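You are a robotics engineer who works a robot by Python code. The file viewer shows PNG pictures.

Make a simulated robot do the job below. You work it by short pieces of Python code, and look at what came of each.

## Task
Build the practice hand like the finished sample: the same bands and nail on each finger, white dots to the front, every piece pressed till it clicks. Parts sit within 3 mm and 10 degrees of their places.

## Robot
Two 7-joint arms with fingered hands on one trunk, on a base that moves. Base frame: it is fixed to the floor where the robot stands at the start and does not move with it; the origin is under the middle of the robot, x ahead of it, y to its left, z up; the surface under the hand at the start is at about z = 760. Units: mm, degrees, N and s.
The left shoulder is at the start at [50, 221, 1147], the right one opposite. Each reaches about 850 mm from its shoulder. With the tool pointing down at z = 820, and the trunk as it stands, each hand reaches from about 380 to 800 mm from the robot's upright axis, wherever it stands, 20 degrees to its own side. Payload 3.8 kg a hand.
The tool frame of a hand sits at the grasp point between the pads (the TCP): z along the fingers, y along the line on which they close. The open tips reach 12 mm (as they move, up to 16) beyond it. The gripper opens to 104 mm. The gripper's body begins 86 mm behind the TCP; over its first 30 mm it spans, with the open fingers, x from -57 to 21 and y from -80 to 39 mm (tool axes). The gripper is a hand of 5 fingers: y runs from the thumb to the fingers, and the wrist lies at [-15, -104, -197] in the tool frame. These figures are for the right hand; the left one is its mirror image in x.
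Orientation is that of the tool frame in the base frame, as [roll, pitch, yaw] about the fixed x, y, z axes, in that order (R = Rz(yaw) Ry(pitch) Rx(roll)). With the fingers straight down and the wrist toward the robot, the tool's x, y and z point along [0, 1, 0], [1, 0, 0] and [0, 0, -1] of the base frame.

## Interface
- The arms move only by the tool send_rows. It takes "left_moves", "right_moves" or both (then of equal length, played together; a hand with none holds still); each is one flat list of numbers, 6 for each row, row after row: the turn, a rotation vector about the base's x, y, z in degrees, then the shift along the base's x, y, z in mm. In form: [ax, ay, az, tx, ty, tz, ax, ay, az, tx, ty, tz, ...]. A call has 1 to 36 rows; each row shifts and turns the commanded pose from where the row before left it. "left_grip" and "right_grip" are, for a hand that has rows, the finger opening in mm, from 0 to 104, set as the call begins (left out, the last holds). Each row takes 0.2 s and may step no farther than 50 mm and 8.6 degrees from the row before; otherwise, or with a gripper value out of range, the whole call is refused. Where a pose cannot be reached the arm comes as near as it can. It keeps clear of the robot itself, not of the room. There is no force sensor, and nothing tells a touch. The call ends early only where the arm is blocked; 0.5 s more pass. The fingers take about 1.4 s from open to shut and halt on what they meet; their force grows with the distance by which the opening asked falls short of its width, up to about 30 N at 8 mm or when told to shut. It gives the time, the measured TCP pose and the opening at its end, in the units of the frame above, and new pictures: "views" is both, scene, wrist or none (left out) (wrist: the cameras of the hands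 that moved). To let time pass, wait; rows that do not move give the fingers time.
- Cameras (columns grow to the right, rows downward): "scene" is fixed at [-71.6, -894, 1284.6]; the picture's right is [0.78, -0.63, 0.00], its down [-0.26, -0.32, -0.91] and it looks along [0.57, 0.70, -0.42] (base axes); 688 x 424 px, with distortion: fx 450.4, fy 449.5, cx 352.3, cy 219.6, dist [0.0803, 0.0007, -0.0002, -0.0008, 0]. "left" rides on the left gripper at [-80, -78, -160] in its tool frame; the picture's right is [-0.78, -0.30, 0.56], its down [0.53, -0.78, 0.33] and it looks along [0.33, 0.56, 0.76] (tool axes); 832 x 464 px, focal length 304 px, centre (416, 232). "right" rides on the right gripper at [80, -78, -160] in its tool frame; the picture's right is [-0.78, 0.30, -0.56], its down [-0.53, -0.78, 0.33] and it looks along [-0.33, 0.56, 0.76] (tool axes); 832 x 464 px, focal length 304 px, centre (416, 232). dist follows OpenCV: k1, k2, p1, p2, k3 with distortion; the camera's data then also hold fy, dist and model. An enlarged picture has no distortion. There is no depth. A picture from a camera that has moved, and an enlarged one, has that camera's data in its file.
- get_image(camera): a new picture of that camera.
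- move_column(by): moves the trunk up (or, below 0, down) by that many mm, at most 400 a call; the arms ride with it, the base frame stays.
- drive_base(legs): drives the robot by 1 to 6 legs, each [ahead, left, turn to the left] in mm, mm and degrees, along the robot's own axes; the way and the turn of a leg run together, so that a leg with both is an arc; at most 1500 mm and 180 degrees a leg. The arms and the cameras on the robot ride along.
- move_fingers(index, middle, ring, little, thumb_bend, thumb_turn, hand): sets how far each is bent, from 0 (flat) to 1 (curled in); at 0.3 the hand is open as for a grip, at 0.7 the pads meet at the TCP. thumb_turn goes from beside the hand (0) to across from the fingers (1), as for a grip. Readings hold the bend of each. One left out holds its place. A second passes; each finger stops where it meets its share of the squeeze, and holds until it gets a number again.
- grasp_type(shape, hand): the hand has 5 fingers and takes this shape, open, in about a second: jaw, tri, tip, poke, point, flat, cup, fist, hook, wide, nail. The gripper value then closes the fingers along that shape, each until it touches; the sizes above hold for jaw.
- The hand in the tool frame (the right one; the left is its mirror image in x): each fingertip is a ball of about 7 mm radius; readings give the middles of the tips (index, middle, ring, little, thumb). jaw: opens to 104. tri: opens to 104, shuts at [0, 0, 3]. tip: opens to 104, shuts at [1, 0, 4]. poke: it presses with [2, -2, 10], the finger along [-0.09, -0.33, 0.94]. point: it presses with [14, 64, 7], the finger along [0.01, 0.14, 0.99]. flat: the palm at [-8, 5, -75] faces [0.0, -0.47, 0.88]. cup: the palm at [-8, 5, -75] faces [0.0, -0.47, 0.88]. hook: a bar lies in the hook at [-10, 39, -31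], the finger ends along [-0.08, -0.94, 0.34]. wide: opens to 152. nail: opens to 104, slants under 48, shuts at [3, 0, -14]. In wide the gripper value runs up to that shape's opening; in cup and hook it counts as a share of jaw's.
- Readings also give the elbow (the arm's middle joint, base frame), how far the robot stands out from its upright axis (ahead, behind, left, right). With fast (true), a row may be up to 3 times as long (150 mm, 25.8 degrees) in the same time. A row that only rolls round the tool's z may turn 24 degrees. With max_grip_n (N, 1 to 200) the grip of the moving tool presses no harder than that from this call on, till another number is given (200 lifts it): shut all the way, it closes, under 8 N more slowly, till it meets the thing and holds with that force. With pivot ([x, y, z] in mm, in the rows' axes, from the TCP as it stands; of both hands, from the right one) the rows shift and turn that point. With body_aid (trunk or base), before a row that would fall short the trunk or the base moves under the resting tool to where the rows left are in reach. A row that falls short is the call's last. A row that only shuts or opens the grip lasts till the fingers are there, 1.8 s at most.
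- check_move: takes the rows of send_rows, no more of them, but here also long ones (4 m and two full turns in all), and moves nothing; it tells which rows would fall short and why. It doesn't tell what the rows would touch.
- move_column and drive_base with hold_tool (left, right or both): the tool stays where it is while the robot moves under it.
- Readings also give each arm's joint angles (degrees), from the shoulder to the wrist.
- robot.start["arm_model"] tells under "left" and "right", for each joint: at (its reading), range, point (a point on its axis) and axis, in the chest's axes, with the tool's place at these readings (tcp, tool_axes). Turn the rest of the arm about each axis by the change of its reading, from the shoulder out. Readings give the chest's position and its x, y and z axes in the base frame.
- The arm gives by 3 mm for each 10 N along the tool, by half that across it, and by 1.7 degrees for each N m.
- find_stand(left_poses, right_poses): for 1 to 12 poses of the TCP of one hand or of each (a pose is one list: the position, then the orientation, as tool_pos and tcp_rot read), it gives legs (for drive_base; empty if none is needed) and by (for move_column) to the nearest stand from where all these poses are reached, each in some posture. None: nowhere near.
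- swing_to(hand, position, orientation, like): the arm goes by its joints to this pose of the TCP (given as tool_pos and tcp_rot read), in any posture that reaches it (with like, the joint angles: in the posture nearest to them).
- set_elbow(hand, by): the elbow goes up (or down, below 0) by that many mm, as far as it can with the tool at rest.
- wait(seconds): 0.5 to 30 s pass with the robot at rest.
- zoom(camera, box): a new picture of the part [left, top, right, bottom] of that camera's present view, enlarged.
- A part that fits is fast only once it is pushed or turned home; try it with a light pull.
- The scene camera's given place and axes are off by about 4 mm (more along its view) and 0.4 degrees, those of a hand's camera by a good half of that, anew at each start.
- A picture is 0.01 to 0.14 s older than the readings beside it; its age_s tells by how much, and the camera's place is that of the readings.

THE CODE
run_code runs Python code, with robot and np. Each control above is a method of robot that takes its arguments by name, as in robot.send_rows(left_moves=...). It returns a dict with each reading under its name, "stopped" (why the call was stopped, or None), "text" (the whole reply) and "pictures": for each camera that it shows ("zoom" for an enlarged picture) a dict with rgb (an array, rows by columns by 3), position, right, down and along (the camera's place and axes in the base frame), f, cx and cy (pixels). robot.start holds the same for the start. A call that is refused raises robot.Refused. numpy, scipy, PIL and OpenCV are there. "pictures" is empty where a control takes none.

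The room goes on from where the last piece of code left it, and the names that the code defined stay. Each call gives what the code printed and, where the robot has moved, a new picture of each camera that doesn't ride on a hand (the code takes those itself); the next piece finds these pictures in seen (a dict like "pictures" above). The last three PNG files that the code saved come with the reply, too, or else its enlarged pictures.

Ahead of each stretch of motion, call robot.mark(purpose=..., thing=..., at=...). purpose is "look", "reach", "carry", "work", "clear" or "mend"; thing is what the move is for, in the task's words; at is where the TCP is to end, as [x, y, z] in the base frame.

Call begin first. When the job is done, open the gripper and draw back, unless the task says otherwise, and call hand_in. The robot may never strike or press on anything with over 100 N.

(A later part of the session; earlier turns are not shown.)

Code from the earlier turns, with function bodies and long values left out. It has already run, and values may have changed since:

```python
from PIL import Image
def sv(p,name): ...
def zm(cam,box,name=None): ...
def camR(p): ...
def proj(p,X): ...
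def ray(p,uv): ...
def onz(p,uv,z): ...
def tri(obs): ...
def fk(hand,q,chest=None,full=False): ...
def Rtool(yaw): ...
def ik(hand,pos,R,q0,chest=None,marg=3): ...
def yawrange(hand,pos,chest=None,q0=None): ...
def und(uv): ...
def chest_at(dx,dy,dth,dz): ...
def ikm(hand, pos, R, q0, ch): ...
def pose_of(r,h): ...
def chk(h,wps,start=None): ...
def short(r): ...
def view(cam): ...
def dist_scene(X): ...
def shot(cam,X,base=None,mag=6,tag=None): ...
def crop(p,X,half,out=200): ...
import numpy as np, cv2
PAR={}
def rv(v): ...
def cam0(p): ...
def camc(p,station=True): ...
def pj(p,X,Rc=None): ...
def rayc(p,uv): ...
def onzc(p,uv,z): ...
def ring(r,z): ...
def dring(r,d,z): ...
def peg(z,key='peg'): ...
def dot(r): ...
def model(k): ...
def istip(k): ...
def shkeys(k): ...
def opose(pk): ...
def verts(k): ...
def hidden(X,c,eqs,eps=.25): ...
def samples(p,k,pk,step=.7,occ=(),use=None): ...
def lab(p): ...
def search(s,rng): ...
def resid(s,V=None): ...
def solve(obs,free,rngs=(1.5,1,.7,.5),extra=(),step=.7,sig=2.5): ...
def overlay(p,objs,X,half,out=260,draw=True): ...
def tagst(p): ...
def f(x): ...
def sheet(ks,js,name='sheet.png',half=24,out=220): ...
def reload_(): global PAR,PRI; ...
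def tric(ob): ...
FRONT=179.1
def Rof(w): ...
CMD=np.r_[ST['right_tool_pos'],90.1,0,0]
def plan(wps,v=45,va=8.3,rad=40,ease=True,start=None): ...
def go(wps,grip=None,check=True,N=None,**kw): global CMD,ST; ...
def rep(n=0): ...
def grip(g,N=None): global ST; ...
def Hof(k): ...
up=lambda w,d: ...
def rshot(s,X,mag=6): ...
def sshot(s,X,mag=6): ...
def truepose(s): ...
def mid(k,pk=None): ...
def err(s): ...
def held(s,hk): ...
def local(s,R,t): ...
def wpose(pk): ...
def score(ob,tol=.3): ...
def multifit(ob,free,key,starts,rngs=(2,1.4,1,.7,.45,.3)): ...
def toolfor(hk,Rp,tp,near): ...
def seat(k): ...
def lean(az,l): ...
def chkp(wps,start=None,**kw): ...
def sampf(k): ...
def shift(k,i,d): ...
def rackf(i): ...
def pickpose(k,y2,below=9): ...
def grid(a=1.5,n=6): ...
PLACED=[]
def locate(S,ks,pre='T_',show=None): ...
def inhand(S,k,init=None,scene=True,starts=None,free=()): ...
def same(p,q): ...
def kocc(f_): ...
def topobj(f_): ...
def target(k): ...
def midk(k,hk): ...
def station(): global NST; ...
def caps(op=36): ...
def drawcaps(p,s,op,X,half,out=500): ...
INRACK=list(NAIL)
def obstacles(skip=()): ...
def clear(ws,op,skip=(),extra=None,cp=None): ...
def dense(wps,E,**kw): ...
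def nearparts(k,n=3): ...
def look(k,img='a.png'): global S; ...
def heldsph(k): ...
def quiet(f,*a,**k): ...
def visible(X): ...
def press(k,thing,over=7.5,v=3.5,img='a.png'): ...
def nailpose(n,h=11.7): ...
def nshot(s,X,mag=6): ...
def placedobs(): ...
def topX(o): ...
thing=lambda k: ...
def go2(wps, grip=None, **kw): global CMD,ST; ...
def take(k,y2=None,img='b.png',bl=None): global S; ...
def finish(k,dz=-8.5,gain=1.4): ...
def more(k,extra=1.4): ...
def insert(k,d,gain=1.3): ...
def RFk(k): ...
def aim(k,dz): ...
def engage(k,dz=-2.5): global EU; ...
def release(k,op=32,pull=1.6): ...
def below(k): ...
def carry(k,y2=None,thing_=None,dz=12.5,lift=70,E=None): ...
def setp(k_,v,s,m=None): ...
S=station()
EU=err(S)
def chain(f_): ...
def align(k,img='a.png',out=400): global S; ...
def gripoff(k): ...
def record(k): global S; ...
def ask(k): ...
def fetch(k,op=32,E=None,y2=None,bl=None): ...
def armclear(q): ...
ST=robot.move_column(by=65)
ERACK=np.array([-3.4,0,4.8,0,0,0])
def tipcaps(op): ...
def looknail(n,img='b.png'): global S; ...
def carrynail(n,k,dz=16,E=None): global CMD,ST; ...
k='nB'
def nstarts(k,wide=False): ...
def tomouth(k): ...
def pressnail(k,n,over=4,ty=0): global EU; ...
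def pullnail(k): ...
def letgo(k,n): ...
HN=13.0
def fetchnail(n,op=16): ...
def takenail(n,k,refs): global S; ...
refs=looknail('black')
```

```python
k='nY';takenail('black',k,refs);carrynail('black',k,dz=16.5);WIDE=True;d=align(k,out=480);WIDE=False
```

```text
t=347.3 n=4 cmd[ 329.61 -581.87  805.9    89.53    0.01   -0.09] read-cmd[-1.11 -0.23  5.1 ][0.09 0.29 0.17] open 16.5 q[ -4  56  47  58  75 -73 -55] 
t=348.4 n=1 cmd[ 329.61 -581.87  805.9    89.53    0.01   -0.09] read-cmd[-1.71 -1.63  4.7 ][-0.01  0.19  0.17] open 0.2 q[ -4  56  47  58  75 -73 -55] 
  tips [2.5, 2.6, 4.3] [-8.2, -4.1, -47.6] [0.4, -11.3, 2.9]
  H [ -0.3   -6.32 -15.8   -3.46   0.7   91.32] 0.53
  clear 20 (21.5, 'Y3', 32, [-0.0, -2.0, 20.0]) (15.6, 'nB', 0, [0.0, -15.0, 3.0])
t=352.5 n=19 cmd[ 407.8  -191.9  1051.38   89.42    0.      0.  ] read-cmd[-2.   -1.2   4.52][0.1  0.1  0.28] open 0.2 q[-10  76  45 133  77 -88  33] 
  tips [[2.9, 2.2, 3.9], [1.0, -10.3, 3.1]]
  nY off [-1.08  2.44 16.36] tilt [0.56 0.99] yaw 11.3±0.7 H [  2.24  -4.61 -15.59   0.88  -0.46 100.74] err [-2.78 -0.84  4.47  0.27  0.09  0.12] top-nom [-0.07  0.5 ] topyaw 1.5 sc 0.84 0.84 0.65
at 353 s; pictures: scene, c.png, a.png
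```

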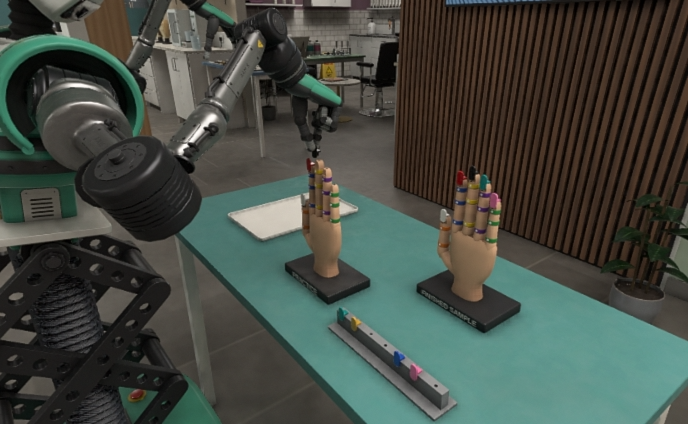

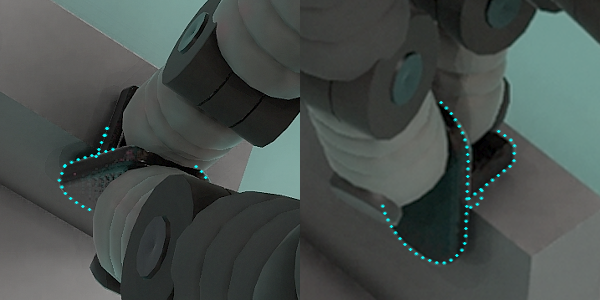

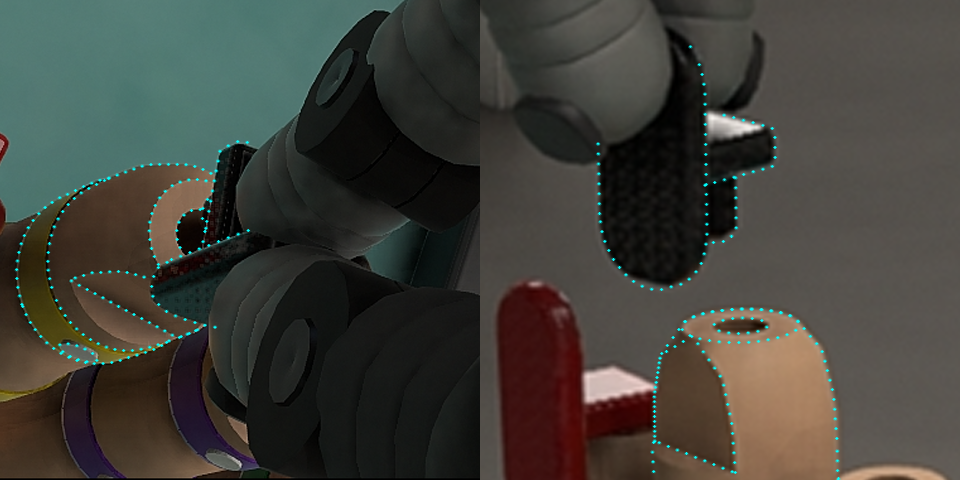

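```python
d=tomouth(k)
```

```text
t=353.7 n=5 cmd[ 408.13 -193.33 1043.66   79.62   -0.7    -0.9 ] read-cmd[-2.23 -1.17  4.24][0.16 0.19 0.08] open 0.2 q[-11  78  44 136  70 -90  45] 
  nY off [-0.33  0.78  8.81] tilt [ 0.41 -0.67] yaw 1.5±0.7 H [  2.42  -4.44 -15.22   0.19  -0.99 100.94] err [-2.72 -0.19  4.23  0.01  0.1   0.23] top-nom [-0.04  0.56] topyaw 1.4 sc 0.82 0.78 0.64
at 354 s; pictures: scene, a.png
```

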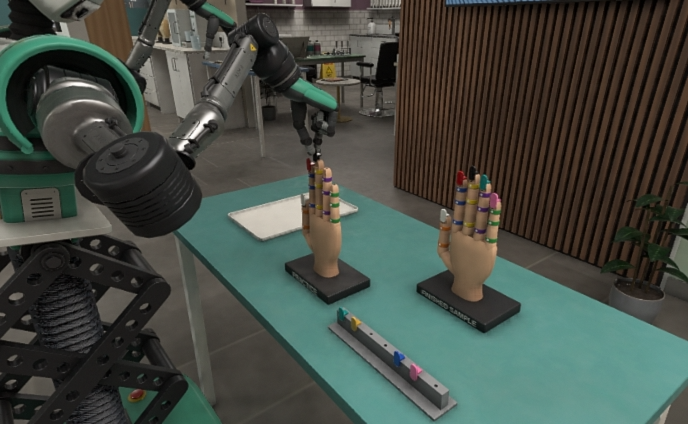

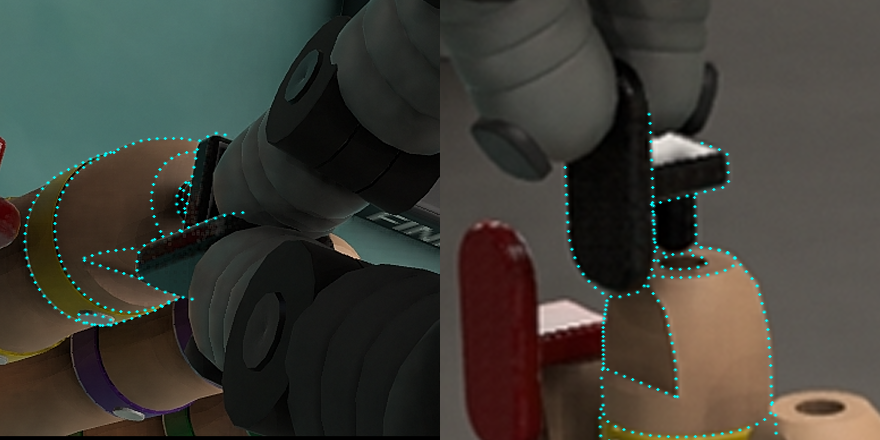

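```python
d=pressnail(k,'black',over=4.5)
if d[2]<.5: d=pullnail(k)
```

```text
t=355.3 n=7 cmd[ 408.66 -194.39 1030.42   79.58   -1.11   -0.23] read-cmd[-2.06 -0.31  7.88][-0.06 -0.06  0.03] open 0.2 q[-12  77  43 136  69 -89  44] 
  tips [[1.9, 1.9, 2.9], [1.0, -10.3, 3.1]]
  nY off [ 0.03 -0.42 -0.15] tilt [-1.79 -0.03] yaw -4.3±1.0 H [  1.31  -4.4  -14.62   0.1    0.64  95.2 ] err [-2.16 -0.64  7.92  0.05 -0.07 -0.01] top-nom [ 0.33 -0.97] topyaw 1.5 sc 0.86 0.80 0.69
t=356.3 n=3 cmd[ 408.94 -194.61 1035.91   79.58   -1.11   -0.23] read-cmd[-1.74 -0.09  4.29][-0.01  0.23  0.02] open 0.2 q[-12  78  43 136  70 -90  45] 
  unloaded err z 4.2
  nY off [ 0.04 -0.26  0.06] tilt [-0.23  0.91] yaw -5.2±0.8 H [  1.22  -4.64 -15.22   0.98  -0.73  94.28] err [-3.16  0.18  3.31  0.01 -0.02  0.31] top-nom [-0.25 -0.67] topyaw 1.3 sc 0.86 0.77 0.73
at 356 s; pictures: scene, a.png
```

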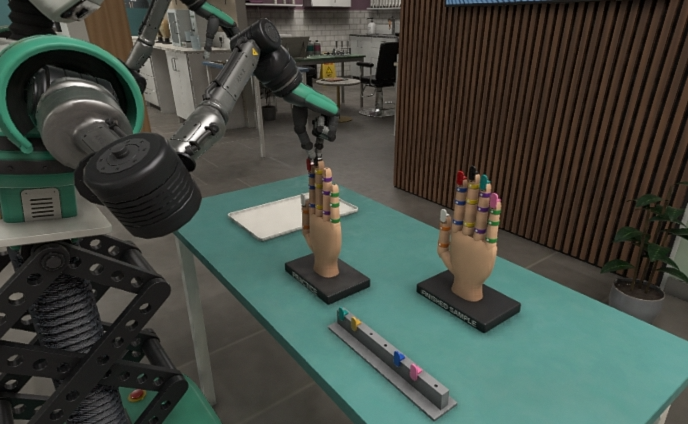

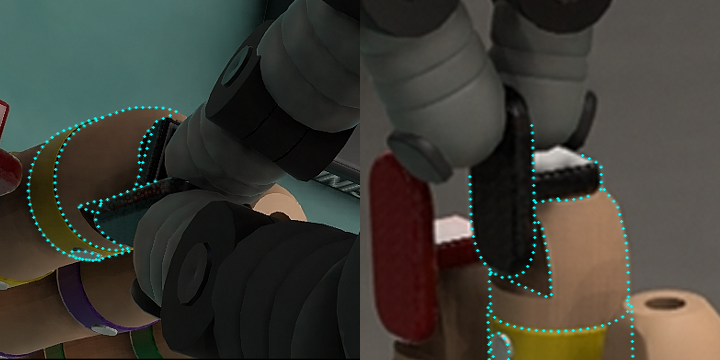

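```python
w=toolfor('H_'+k,rv([0,0,FRONT+1.5]),np.r_[PAR['T_kY'][:2],target(k)[2]-1],CMD[3])-np.r_[err(S)[:2],EU[2],err(S)[3:]];print(w-CMD)
go([w],v=3,va=4);d=align(k,out=360)
```

```text
[ 0.02  0.28 -2.07  6.73  0.34 -1.01]
t=357.4 n=4 cmd[ 408.96 -194.33 1033.84   86.31   -0.78   -1.24] read-cmd[-1.36  0.13  6.06][-0.29  0.21 -0.  ] open 0.2 q[-14  75  46 135  72 -87  37] 
  nY off [ 0.13 -0.07  0.07] tilt [-0.57  0.57] yaw -4.3±0.8 H [  0.61  -4.58 -15.12   1.65  -0.41  88.56] err [-2.7   0.44  5.24 -0.06 -0.31  0.19] top-nom [ 0.26 -0.35] topyaw 1.2 sc 0.86 0.79 0.70
at 357 s; pictures: scene, a.png
```

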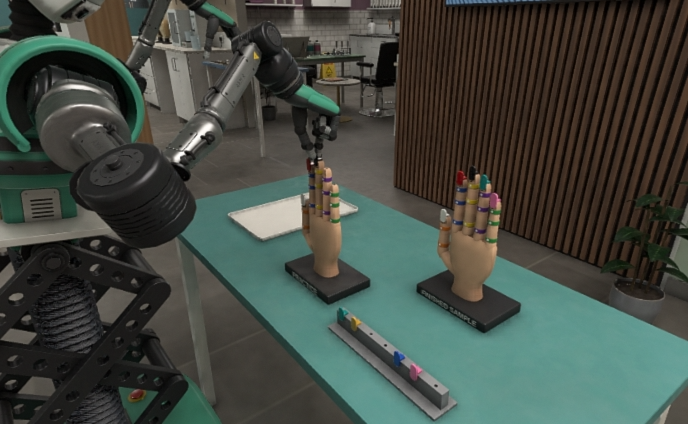

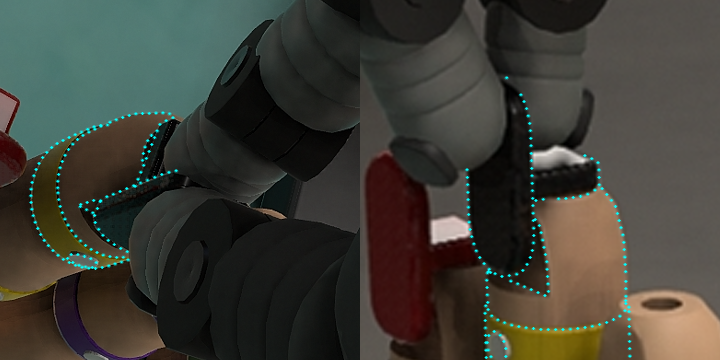

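```python
oh=letgo('nY','black')
im=np.hstack([overlay(o[0],[o[1:],('Y3','P_Y3',dict(occ=[o[1:]]))],midk('nY','P_nY')+[-4,0,-2],20,480) for o in oh]);Image.fromarray((255*(im/255.)**.7).astype(np.uint8)).save('a.png');print(PAR['P_Y3'],PAR['P_nY'])
```

```text
t=359.2 n=1 cmd[ 408.96 -194.33 1033.84   86.31   -0.78   -1.24] read-cmd[-2.86 -0.37  5.26][-0.29  0.31 -0.01] open 15.9 q[-14  75  46 135  72 -87  37] 
  tips [-0.3, 15.0, 4.1] [-9.0, -3.0, -48.0] [0.2, -15.9, 3.3]
  placed nY: off [-0.04 -0.04 -0.19] tilt [0.03 1.22] yaw -3.4 top-nom [ 0.96 -0.28] sc 0.88 0.84 0.61
Traceback (most recent call last):
  File "code133", line 3, in <module>
    im=np.hstack([overlay(o[0],[o[1:],('Y3','P_Y3',dict(occ=[o[1:]]))],midk('nY','P_nY')+[-4,0,-2],20,480) for o in oh]);Image.fromarray((255*(im/255.)**.7).astype(np.uint8)).save('a.png');print(PAR['P_Y3'],PAR['P_nY'])
                  ~~~~~~~^^^^^^^^^^^^^^^^^^^^^^^^^^^^^^^^^^^^^^^^^^^^^^^^^^^^^^^^^^^^^^^^^^^^^^^^^^^^^^^^^
ValueError: too many values to unpack (expected 2)
at 359 s; pictures: scene, 1663_zoom.png, 1664_zoom.png, 1665_zoom.png
```

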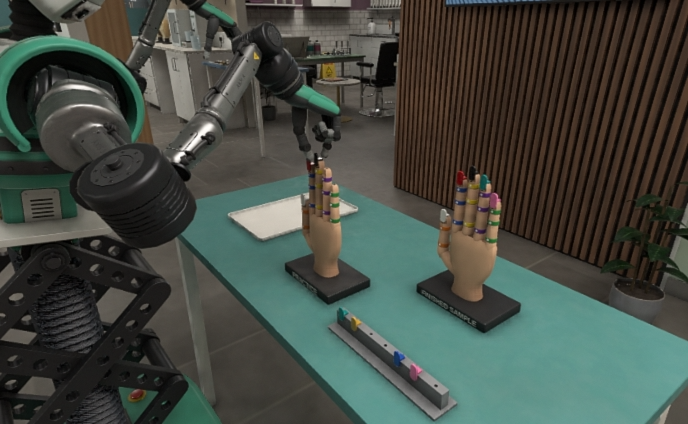

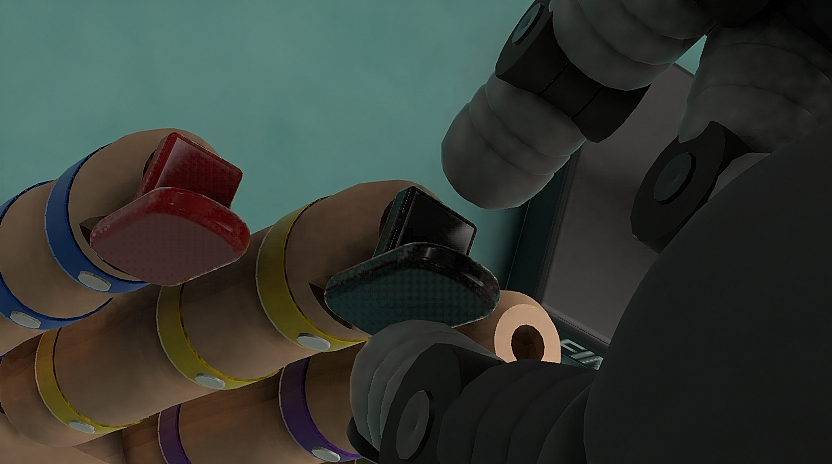

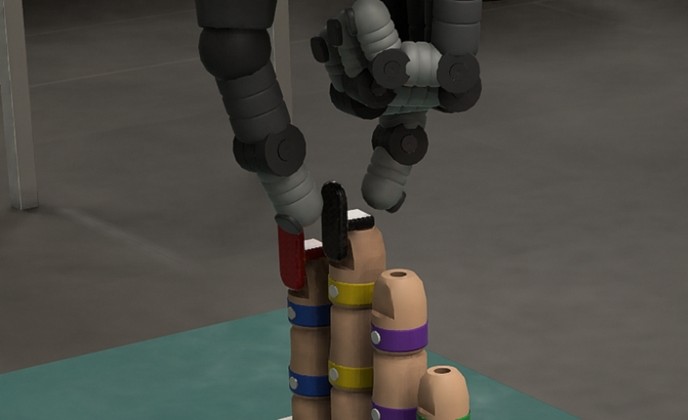

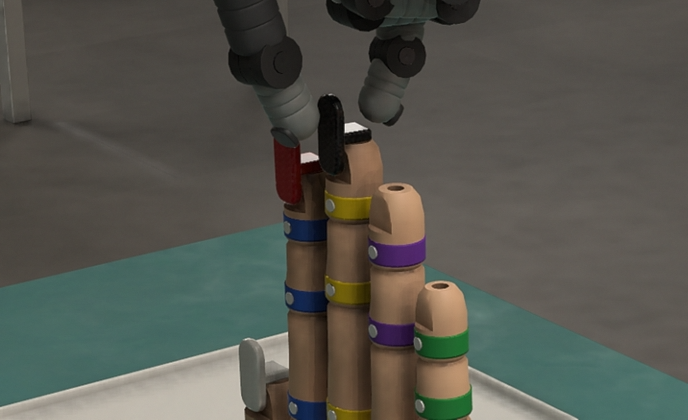

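```python
fetchnail('teal');refs=looknail('teal',img=None)
k='nP';takenail('teal',k,refs);carrynail('teal',k,dz=16.5);WIDE=True;d=align(k,out=480);WIDE=False
```

```text
clear 22 (-45, -50) (7.7, 'nY', 0, [0.0, 15.0, 4.0])
t=362.0 n=13 cmd[ 332.66 -366.52  822.26   89.61    0.      0.  ] read-cmd[-1.26 -2.18  4.34][0.   0.2  0.09] open 15.5 q[-25  32  51 116  61 -74 -21] 
  elbow [-56.3, -247.6, 940.9] [331, 385, 174]
  scores [0.79 0.79 0.79 0.79 0.32] med px [0.69]
  station [-0.24  0.12  0.07  0.04  0.01  0.06] err [-1.74 -1.93  4.25  0.04 -0.04  0.21]
t=363.1 n=4 cmd[ 331.   -364.59  806.81   89.58    0.02   -0.1 ] read-cmd[-2.7  -2.51  3.99][-0.02  0.3   0.12] open 15.5 q[-25  31  49 116  60 -72 -22] 
t=364.2 n=1 cmd[ 331.   -364.59  806.81   89.58    0.02   -0.1 ] read-cmd[-2.3  -2.41  3.99][-0.02  0.2   0.12] open 1.3 q[-25  31  49 116  60 -72 -22] 
  tips [3.7, 7.2, 3.9] [-8.9, -2.5, -49.7] [-0.3, -6.8, 2.5]
  H [ -0.28  -8.56 -14.69  -3.18   0.51  92.81] 0.68
  clear 20 (16.8, 'nY', 19, [-1.0, 0.0, 19.0]) (8.9, 'Y3', 0, [0.0, 15.0, 4.0])
t=367.7 n=15 cmd[ 405.12 -217.34 1040.18   85.6     0.      0.  ] read-cmd[-1.82 -0.16  4.22][-0.19  0.11  0.3 ] open 0.2 q[-16  73  50 132  74 -88  32] 
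  tips [[1.5, 5.8, 4.3], [-0.3, -6.8, 2.5]]
  nP off [ 0.32 -0.17 15.18] tilt [-1.23  3.29] yaw 3.6±0.7 H [ -0.49  -7.88 -15.93   3.1    1.34  96.82] err [-2.35 -0.53  4.74  0.24 -0.12  0.11] top-nom [-0.08 -0.38] topyaw -0.7 sc 0.82 0.77 0.77
at 368 s; pictures: scene, c.png, a.png
```

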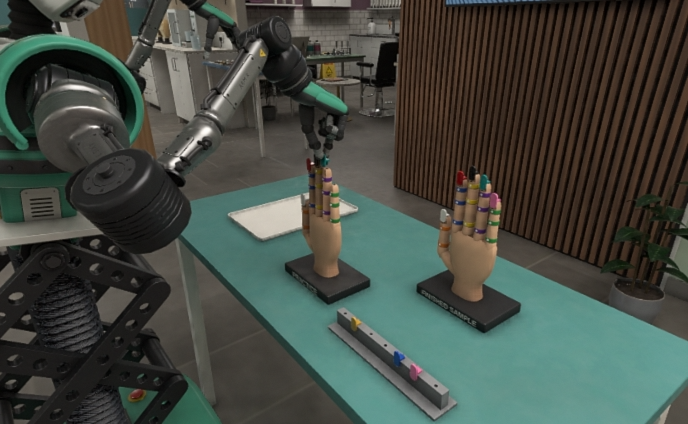

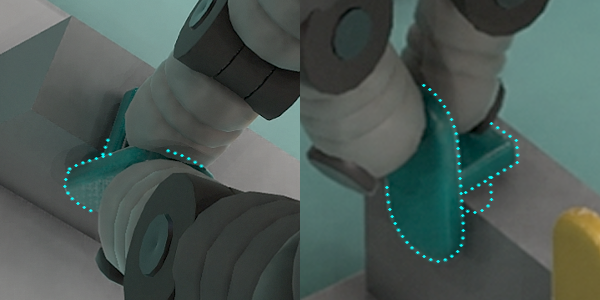

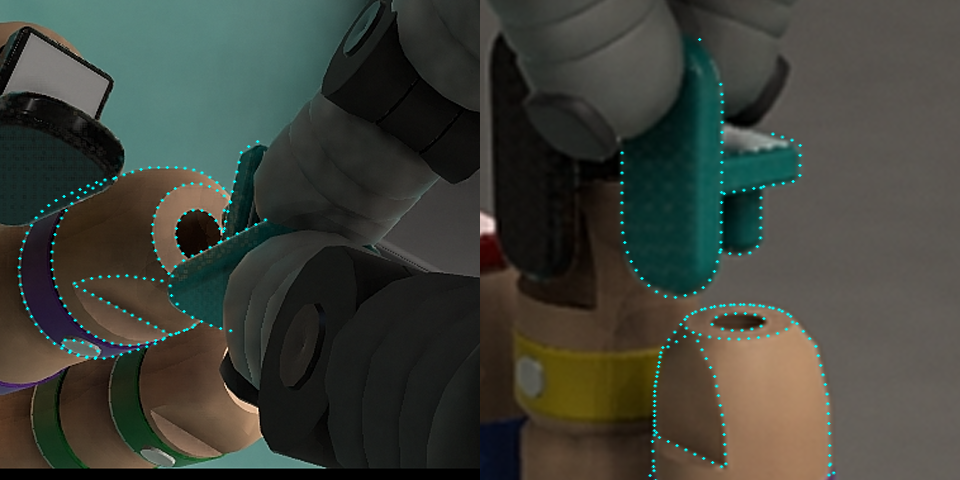

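```python
d=tomouth(k)
if np.hypot(*d[:2])<1.0:
    d=pressnail(k,'teal',over=4.5)
    if d[2]<.5: d=pullnail(k)
```

```text
t=369.1 n=4 cmd[ 403.78 -216.86 1033.24   81.31    0.99   -3.37] read-cmd[-1.68 -0.54  3.46][-0.09 -0.    0.15] open 0.1 q[-17  68  50 136  68 -88  36] 
  nP off [-0.57  0.64  7.17] tilt [-0.67 -0.4 ] yaw -1.8±0.7 H [ -0.55  -8.01 -16.27   2.77   2.02  95.84] err [-2.99  0.13  3.54  0.13 -0.08 -0.07] top-nom [-0.15 -0.42] topyaw -0.9 sc 0.82 0.76 0.80
t=370.3 n=6 cmd[ 404.55 -217.54 1021.65   82.26    1.72   -2.94] read-cmd[-1.15 -0.56  8.85][-0.32 -0.18  0.09] open 0.1 q[-17  67  50 136  68 -86  34] 
  tips [[1.5, 5.8, 4.3], [-0.3, -6.8, 2.5]]
  nP off [0.17 0.01 0.05] tilt [0.47 0.09] yaw -1.2±0.7 H [ -0.54  -8.14 -15.92   3.01   1.34  95.6 ] err [-3.15 -0.32  7.72  0.05 -0.32 -0.14] top-nom [-0.26 -0.68] topyaw -0.9 sc 0.81 0.88 0.78
t=371.2 n=3 cmd[ 404.47 -217.76 1027.64   82.26    1.72   -2.94] read-cmd[-0.97 -2.24  2.76][-0.1  -0.01  0.09] open 0.3 q[-17  68  50 135  68 -87  34] 
  unloaded err z 3.5
  nP off [0.22 0.03 0.16] tilt [1.14 0.56] yaw -0.7±0.8 H [ -0.17  -7.78 -16.58   3.3    0.85  95.97] err [-2.48 -1.15  2.59  0.11 -0.17  0.1 ] top-nom [-0.05 -1.28] topyaw -0.8 sc 0.82 0.90 0.80
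at 371 s; pictures: scene, a.png
```

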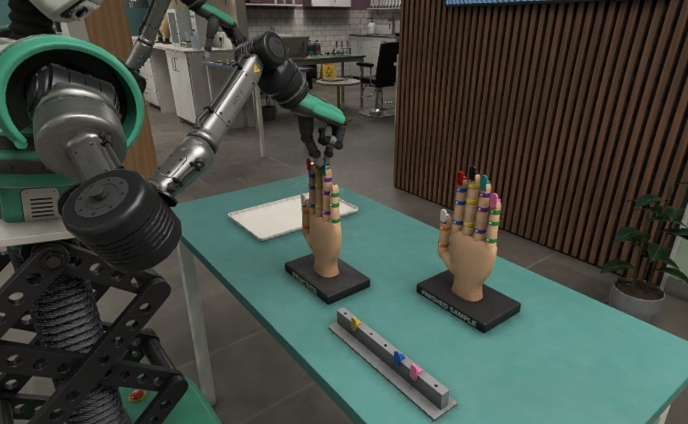

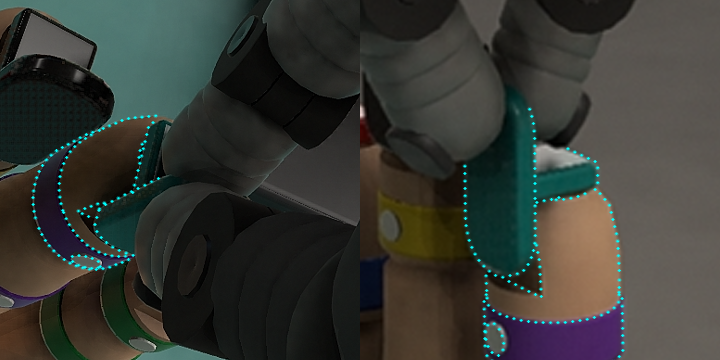

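```python
oh=letgo('nP','teal')
ERACK=np.array([-2.9,-1,4.6,0,0,0]);ENAIL=np.array([-2.7,-.4,4.2,0,0,0])
fetchnail('pink');refs=looknail('pink',img=None)
k='nG';takenail('pink',k,refs);carrynail('pink',k,dz=16.5);WIDE=True;d=align(k,out=480);WIDE=False
```

```text
t=372.7 n=1 cmd[ 404.47 -217.76 1027.64   82.26    1.72   -2.94] read-cmd[-0.87 -0.74  3.86][-0.1  -0.01  0.09] open 15.9 q[-17  68  50 135  68 -87  34] 
  tips [0.3, 15.7, 3.6] [-7.6, -4.7, -48.1] [-0.4, -16.1, 2.7]
  placed nP: off [ 0.12 -0.01  0.17] tilt [ 0.51 -0.18] yaw -1.3 top-nom [ 0.22 -1.21] sc 0.82 0.83 0.74
  clear 22 (-45, -50) (8.9, 'nP', 0, [0.0, 15.0, 4.0])
t=376.0 n=15 cmd[ 329.04 -545.4   822.46   89.61    0.      0.  ] read-cmd[-4.24 -1.3   4.14][0.   0.4  0.29] open 16.0 q[-13  51  52  73  74 -74 -47] 
  elbow [12.3, -314.3, 990.6] [316, 321, 291]
  scores [0.84 0.84 0.84 0.84 0.58] med px [0.66 0.7  0.54]
  station [-1.31  0.4   0.47  0.1   0.07 -0.03] err [-3.41 -0.64  5.26  0.26  0.03  0.34]
t=377.1 n=4 cmd[ 329.55 -545.75  805.8    89.35   -0.01   -0.17] read-cmd[-3.15 -1.45  4.4 ][-0.29  0.07 -0.06] open 16.0 q[-12  50  51  72  73 -72 -48] 
t=378.2 n=1 cmd[ 329.55 -545.75  805.8    89.35   -0.01   -0.17] read-cmd[-1.95 -1.15  4.8 ][-0.29 -0.03 -0.05] open 3.1 q[-12  50  51  72  73 -72 -48] 
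  tips [1.4, 5.8, 3.8] [-7.9, -4.0, -49.1] [-0.4, -8.5, 2.0]
  H [ -0.35  -8.08 -16.4    0.54   1.95  95.15] 0.75
  clear 20 (11.8, 'nP', 26, [0.0, 9.0, 4.0]) (8.4, 'P3', 0, [0.0, 15.0, 4.0])
t=382.3 n=17 cmd[ 403.86 -241.91 1016.45   85.06    0.      0.  ] read-cmd[-1.76 -0.99  4.85][-0.09  0.11  0.04] open 1.0 q[-18  67  50 131  70 -87  27] 
  tips [[2.0, 4.8, 3.8], [-0.8, -7.3, 1.8]]
  nG off [-1.4   0.12 17.12] tilt [-0.65  5.37] yaw 4.1±0.7 H [  0.06  -6.7  -16.43   5.17   0.9   98.1 ] err [-2.69 -0.75  4.83  0.04 -0.19  0.15] top-nom [-0.68  0.03] topyaw 1.0 sc 0.85 0.78 0.70
at 382 s; pictures: scene, c.png, a.png
```

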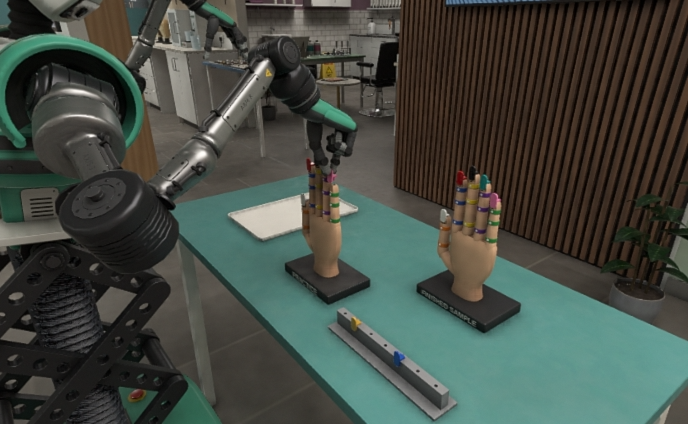

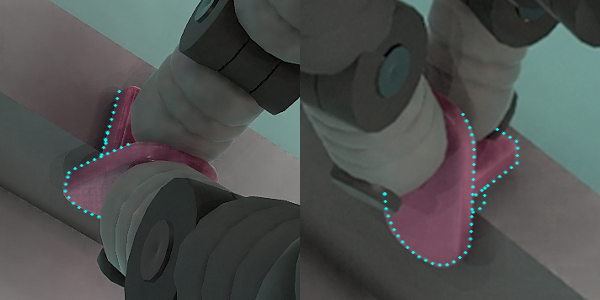

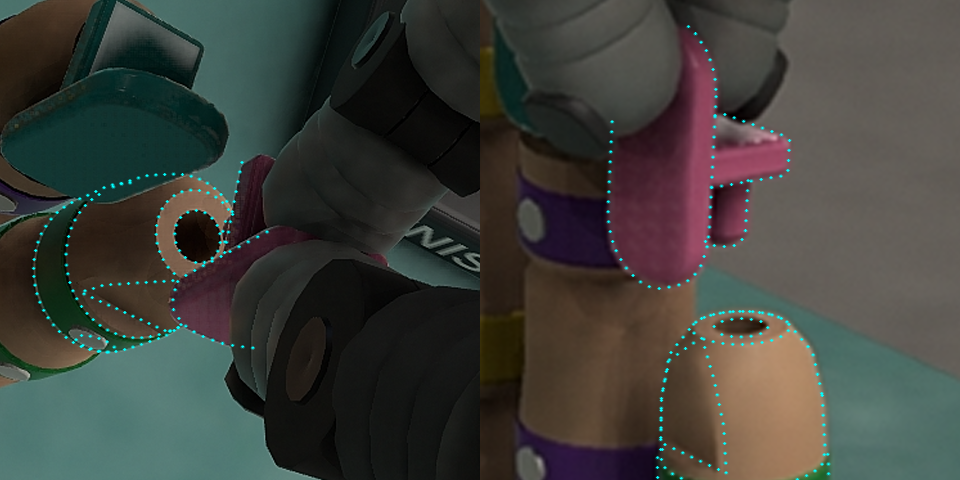

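```python
d=tomouth(k)
if np.hypot(*d[:2])<1.0:
    d=pressnail(k,'pink',over=4.5)
    if d[2]<.5: d=pullnail(k)
```

```text
t=383.5 n=5 cmd[ 403.58 -241.78 1007.34   81.93    0.36   -5.4 ] read-cmd[-2.18 -0.52  5.76][-0.    0.1   0.12] open 1.0 q[-19  61  50 136  64 -84  28] 
  nG off [0.2  0.96 9.18] tilt [-0.85  0.2 ] yaw -0.4±0.7 H [  0.13  -6.55 -16.24   5.23   1.89  96.76] err [-2.11  0.12  5.11  0.08 -0.08  0.16] top-nom [-0.65  0.07] topyaw 0.9 sc 0.85 0.84 0.75
t=385.2 n=7 cmd[ 403.77 -243.18  993.64   83.12    1.33   -5.58] read-cmd[-0.77 -1.12  9.66][-0.21 -0.2   0.38] open 0.1 q[-20  59  50 135  63 -82  26] 
  tips [[2.0, 4.8, 3.8], [0.9, -7.6, 1.9]]
  nG off [ 0.18 -0.29  0.05] tilt [0.02 0.89] yaw -1.2±0.7 H [  0.17  -6.74 -16.01   6.4    1.76  94.47] err [-1.86 -0.05  9.3   0.31 -0.33 -0.1 ] top-nom [0.12 0.12] topyaw 0.8 sc 0.86 0.85 0.69
t=386.3 n=3 cmd[ 403.89 -243.26  999.63   83.12    1.33   -5.58] read-cmd[-0.49 -1.14  3.97][-0.24  0.41  0.3 ] open 0.0 q[-20  59  50 135  64 -83  26] 
  unloaded err z 5.1
  nG off [ 0.32 -0.37  0.1 ] tilt [0.28 1.29] yaw -0.9±0.8 H [  0.34  -6.63 -16.57   6.31   1.57  94.79] err [-1.85 -0.3   3.93  0.3  -0.25  0.41] top-nom [-0.07  0.08] topyaw 0.8 sc 0.87 0.86 0.71
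at 386 s; pictures: scene, a.png
```

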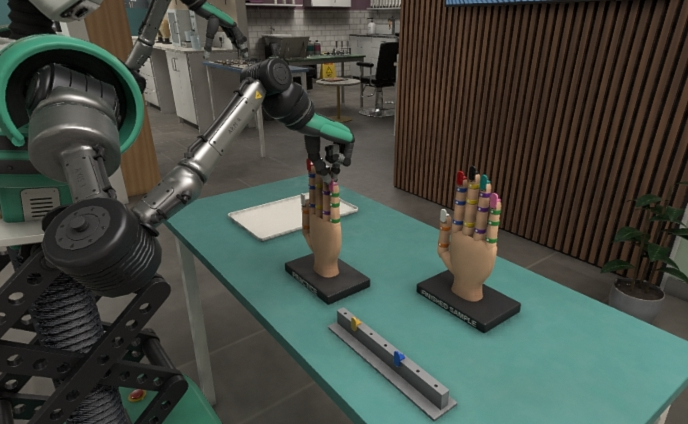

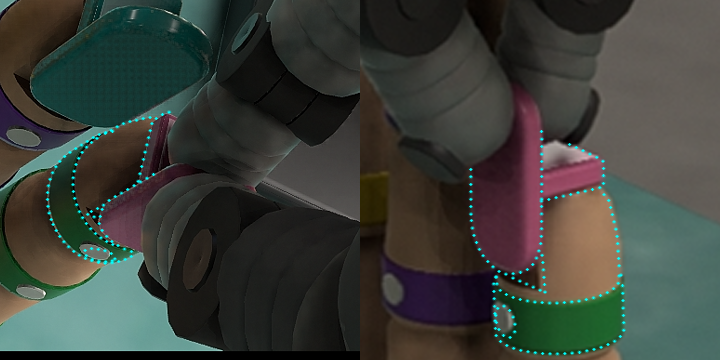

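```python
oh=letgo('nG','pink')
print(oh if not isinstance(oh,dict) else list(oh))
print(PLACED)
E=np.array([-2.5,-0.4,4.5,0,0,0])
w1=np.array([403.9,-248,1030,85,0,-2.]);w2=np.array([405,-320,1085,89,0,0.])
D=dense([w1,w2],E,rad=16)
print(clear(D,16,skip=('nG','G3'),cp=tipcaps(16)), clear(D[len(D)//3:],16,cp=tipcaps(16)), short(chkp([w1,w2])))
p=shot('scene',np.array([411,-200,980.]),mag=4)
from PIL import Image
Image.fromarray(p['rgb']).save('chk.png')
```

```text
270.68],
       [    0.78,     0.43,    -0.45,   270.68],
       [    0.79,    -0.11,     0.61, -1000.18],
       [    0.79,    -0.11,     0.61, -1000.18],
       [    0.57,    -0.58,     0.58, -1002.55],
       [    0.57,    -0.58,     0.58, -1002.55],
       [    0.74,     0.4 ,    -0.55,   380.91],
       [    0.74,     0.4 ,    -0.55,   380.91],
       [    0.66,     0.58,    -0.48,   384.42],
       [    0.66,     0.58,    -0.48,   384.42],
       [   -0.3 ,    -0.76,    -0.58,   527.51],
       [   -0.3 ,    -0.76,    -0.58,   527.51],
       [   -0.69,    -0.4 ,    -0.61,   796.56],
       [   -0.69,    -0.4 ,    -0.61,   796.56],
       [   -0.57,     0.58,    -0.58,   969.93],
       [   -0.57,     0.58,    -0.58,   969.93],
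       [   -0.79,     0.11,    -0.61,   965.55],
       [   -0.79,     0.11,    -0.61,   965.55],
       [   -0.12,     0.84,    -0.53,   808.02],
       [   -0.12,     0.84,    -0.53,   808.02],
       [    0.4 ,     0.78,    -0.48,   541.67],
       [    0.4 ,     0.78,    -0.48,   541.67]]), array([[   -0.4 ,    -0.19,     0.9 ,  -820.49],
       [   -0.44,     0.02,     0.9 ,  -752.22],
       [   -0.35,     0.22,     0.91,  -750.76],
       [   -0.16,     0.33,     0.93,  -816.66],
       [   -0.23,    -0.34,     0.91,  -929.49],
       [   -0.01,    -0.37,     0.93, -1037.58],
       [    0.06,     0.31,     0.95,  -924.75],
       [    0.22,     0.16,     0.96, -1033.75],
       [    0.18,    -0.26,     0.95, -1103.48],
       [    0.27,    -0.06,     0.96, -1102.02],
       [    0.23,     0.34,    -0.91,   895.9 ],
       [   -0.18,     0.26,    -0.95,  1073.49],
       [    0.01,     0.37,    -0.93,  1005.98],
       [    0.35,    -0.22,    -0.91,   715.56],
       [   -0.27,     0.06,    -0.96,  1072.64],
       [   -0.22,    -0.16,    -0.96,  1003.76],
       [    0.16,    -0.33,    -0.93,   783.07],
       [   -0.06,    -0.31,    -0.95,   893.15],
       [    0.4 ,     0.19,    -0.9 ,   785.29],
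       [    0.44,    -0.02,    -0.9 ,   716.41],
       [   -0.87,    -0.49,    -0.09,   289.7 ],
       [   -0.87,    -0.49,    -0.09,   289.7 ],
       [   -0.41,    -0.91,    -0.06,   -15.26],
       [   -0.41,    -0.91,    -0.06,   -15.26],
       [   -0.38,    -0.87,    -0.31,   233.26],
       [   -0.38,    -0.87,    -0.31,   233.26],
       [   -0.78,    -0.43,     0.45,  -280.09],
       [   -0.78,    -0.43,     0.45,  -280.09],
       [   -0.89,     0.09,     0.46,  -118.45],
       [   -0.89,     0.09,     0.46,  -118.45],
       [   -0.17,     0.95,    -0.25,   538.66],
       [   -0.17,     0.95,    -0.25,   538.66],
       [   -0.67,     0.56,     0.49,  -114.98],
       [   -0.67,     0.56,     0.49,  -114.98],
       [   -0.2 ,     0.98,     0.  ,   300.41],
       [   -0.2 ,     0.98,     0.  ,   300.41],
       [   -0.22,     0.82,     0.53,  -271.02],
       [   -0.22,     0.82,     0.53,  -271.02],
       [   -0.4 ,    -0.78,     0.48,  -538.17],
       [   -0.4 ,    -0.78,     0.48,  -538.17],
       [    0.3 ,     0.76,     0.58,  -526.97],
       [    0.3 ,     0.76,     0.58,  -526.97],
       [    0.69,     0.4 ,     0.61,  -785.05],
       [    0.69,     0.4 ,     0.61,  -785.05],
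       [    0.79,    -0.11,     0.61,  -946.69],
       [    0.79,    -0.11,     0.61,  -946.69],
       [   -0.73,     0.68,    -0.05,   484.79],
       [   -0.73,     0.68,    -0.05,   484.79],
       [   -0.99,     0.12,    -0.09,   480.7 ],
       [   -0.99,     0.12,    -0.09,   480.7 ],
       [    0.08,    -1.  ,    -0.01,  -268.42],
       [    0.08,    -1.  ,    -0.01,  -268.42],
       [   -0.73,    -0.42,    -0.54,   710.75],
       [   -0.73,    -0.42,    -0.54,   710.75],
       [    0.4 ,     0.78,    -0.48,   510.51],
       [    0.4 ,     0.78,    -0.48,   510.51],
       [    0.41,     0.91,     0.06,    -3.07],
       [    0.41,     0.91,     0.06,    -3.07],
       [    0.31,     0.95,     0.05,    56.93],
       [    0.31,     0.95,     0.05,    56.93],
       [    0.41,     0.91,     0.11,   -58.49],
       [    0.41,     0.91,     0.11,   -58.49],
       [    0.87,     0.49,     0.09,  -312.53],
       [    0.87,     0.49,     0.09,  -312.53],
       [    0.8 ,     0.46,     0.37,  -579.33],
       [    0.8 ,     0.46,     0.37,  -579.33],
       [    0.57,    -0.58,     0.58,  -950.15],
       [    0.57,    -0.58,     0.58,  -950.15],
       [    0.19,    -0.98,     0.05,  -373.64],
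       [    0.19,    -0.98,     0.05,  -373.64],
       [    0.12,    -0.84,     0.53,  -794.11],
       [    0.12,    -0.84,     0.53,  -794.11],
       [   -0.79,     0.11,    -0.6 ,   926.05],
       [   -0.79,     0.11,    -0.6 ,   926.05],
       [   -0.61,     0.61,    -0.51,   883.67],
       [   -0.61,     0.61,    -0.51,   883.67],
       [   -0.57,     0.58,    -0.58,   931.01],
       [   -0.57,     0.58,    -0.58,   931.01],
       [   -0.12,     0.84,    -0.53,   771.16],
       [   -0.12,     0.84,    -0.53,   771.16],
       [    0.2 ,    -0.98,    -0.  ,  -318.74],
       [    0.2 ,    -0.98,    -0.  ,  -318.74],
       [    0.67,    -0.56,    -0.49,    83.51],
       [    0.67,    -0.56,    -0.49,    83.51],
       [   -0.79,     0.11,    -0.61,   929.  ],
       [   -0.79,     0.11,    -0.61,   929.  ],
       [   -0.69,    -0.4 ,    -0.61,   765.9 ],
       [   -0.69,    -0.4 ,    -0.61,   765.9 ],
       [    0.22,    -0.82,    -0.53,   243.36],
       [    0.22,    -0.82,    -0.53,   243.36],
       [   -0.3 ,    -0.76,    -0.58,   504.01],
       [   -0.3 ,    -0.76,    -0.58,   504.01],
       [    0.99,    -0.12,     0.09,  -505.25],
       [    0.99,    -0.12,     0.09,  -505.25],
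       [    0.89,    -0.12,     0.45,  -826.13],
       [    0.89,    -0.12,     0.45,  -826.13],
       [    0.68,    -0.65,     0.34,  -766.07],
       [    0.68,    -0.65,     0.34,  -766.07],
       [    0.73,    -0.68,     0.05,  -507.63],
       [    0.73,    -0.68,     0.05,  -507.63],
       [    0.78,     0.43,    -0.45,   248.62],
       [    0.78,     0.43,    -0.45,   248.62],
       [    0.89,    -0.09,    -0.46,    85.52],
       [    0.89,    -0.09,    -0.46,    85.52]])], '_R': array([[ 0.78, -0.63,  0.  ],
       [-0.26, -0.32, -0.91],
       [ 0.57,  0.7 , -0.42]]), '_lab': array([[[ 30.31,   1.43,   5.5 ],
        [ 30.28,   1.66,   5.46],
        [ 30.46,   1.81,   5.5 ],
        ...,
        [ 29.36,   1.19,   4.74],
        [ 29.3 ,   0.93,   5.01],
        [ 29.3 ,   0.87,   5.21]],

       [[ 30.35,   1.26,   5.9 ],
        [ 30.37,   1.47,   5.81],
        [ 30.57,   1.71,   5.68],
        ...,
        [ 29.38,   0.92,   5.01],
        [ 29.38,   0.81,   5.28],
        [ 29.4 ,   0.83,   5.46]],

       [[ 30.32,   0.87,   6.47],
        [ 30.4 ,   1.06,   6.36],
        [ 30.64,   1.39,   6.13],
        ...,
        [ 29.35,   0.45,   5.43],
        [ 29.41,   0.54,   5.72],
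        [ 29.45,   0.63,   5.91]],

       ...,

       [[ 75.11,   0.21,  11.67],
        [ 75.11,   0.33,  11.71],
        [ 75.12,   0.53,  11.78],
        ...,
        [ 45.07, -26.5 ,  -1.  ],
        [ 45.06, -26.43,  -1.22],
        [ 45.08, -26.44,  -1.34]],

       [[ 75.  ,   0.14,  11.62],
        [ 75.02,   0.26,  11.62],
        [ 75.06,   0.53,  11.64],
        ...,
        [ 45.07, -26.52,  -0.8 ],
        [ 44.98, -26.49,  -1.02],
        [ 44.97, -26.54,  -1.11]],

       [[ 74.99,   0.09,  11.59],
        [ 74.99,   0.2 ,  11.54],
        [ 75.  ,   0.5 ,  11.49],
        ...,
        [ 45.11, -26.51,  -0.73],
        [ 44.98, -26.51,  -0.96],
        [ 44.96, -26.61,  -1.03]]], shape=(420, 688, 3), dtype=float32)}, 'nG', 'P_nG', {'occ': [('G1', 'P_G1'), ('P1', 'P_P1'), ('Y1', 'P_Y1'), ('G2', 'P_G2'), ('G3', 'P_G3'), ('P2', 'P_P2'), ('Y2', 'P_Y2'), ('P3', 'P_P3'), ('Y3', 'P_Y3'), ('nY', 'P_nY'), ('nP', 'P_nP')]})]
['O1', 'O2', 'nO', 'G1', 'B1', 'P1', 'Y1', 'G2', 'B2', 'G3', 'P2', 'Y2', 'P3', 'B3', 'Y3', 'nB', 'nY', 'nP', 'nG']
(10.2, 'P3', 0, [0.0, 15.0, 4.0]) (22.8, 'nG', 0, [0.0, -15.0, 3.0]) ok
at 388 s; pictures: scene, chk.png
```

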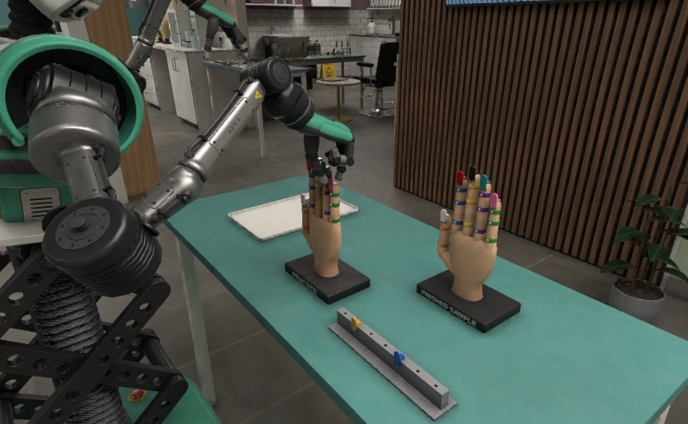

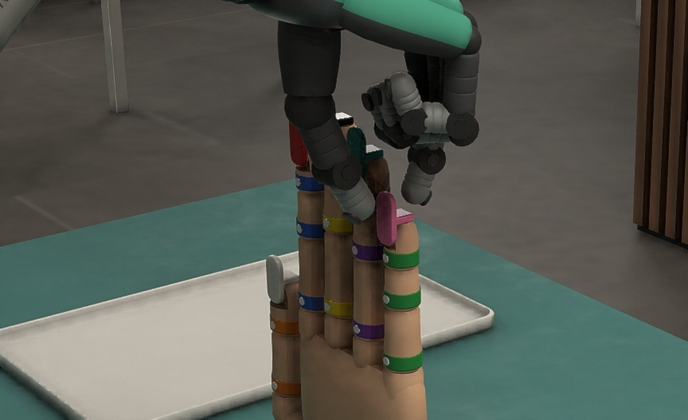

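```python
w1=np.array([403.9,-248,1032,85,0,-2.]);w2=np.array([410,-330,1120,89,0,0.])
D=dense([w1,w2],E,rad=16)
print(clear(D,16,skip=('nG','G3'),cp=tipcaps(16)), clear(D[len(D)//3:],16,cp=tipcaps(16)), short(chkp([w1,w2])))
for op in (30,40,50):
    print(op,clear(D,op,skip=('nG','G3'),cp=tipcaps(op)), clear(D,op,cp=tipcaps(op)))
w3=np.array([440,-330,1120,89,0,0.]);print(short(chkp([w1,w3])))
```

```text
(10.2, 'P3', 0, [0.0, 15.0, 4.0]) (25.7, 'nP', 0, [0.0, -15.0, 3.0]) ok
30 (13.3, 'P3', 0, [0.0, 22.0, 4.0]) (5.5, 'nGtab', 0, [0.0, 22.0, 4.0])
40 (16.2, 'P3', 0, [0.0, 27.0, 4.0]) (9.3, 'nGtab', 0, [0.0, 27.0, 4.0])
50 (19.6, 'P3', 0, [0.0, 32.0, 4.0]) (13.6, 'nGtab', 0, [0.0, 32.0, 4.0])
ok
at 388 s; pictures: scene
```

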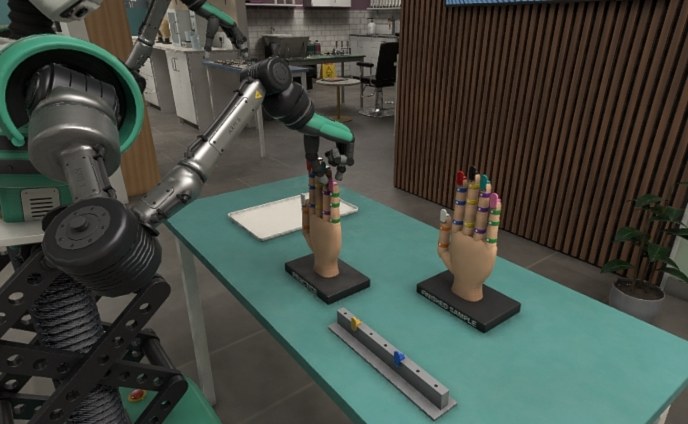

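```python
robot.mark(purpose='clear',thing='practice hand',at=[410.,-330.,1120.])
go([w1,w2],grip=60,rad=16)
from PIL import Image
a=shot('scene',np.array([411,-195,965.]),mag=5);b=shot('scene',np.array([576,-435,965.]),mag=5)
Image.fromarray(np.hstack([a['rgb'][:,150:540],b['rgb'][:,120:570]])).resize((1680,int(2*a['rgb'].shape[0])),Image.LANCZOS).save('cmp.png')
Image.fromarray(view('right')['rgb']).save('r.png')
print(ST['right_opening'] if 'right_opening' in ST else [k for k in ST])
```

```text
t=389.5 n=6 cmd[ 410. -330. 1120.   89.    0.    0.] read-cmd[-3.3 -0.5  4.1][-0.1 -0.1  0.4] open 58.6 q[ -8  77  57 109  83 -95   8] 
58.6
at 390 s; pictures: scene, cmp.png, r.png
```

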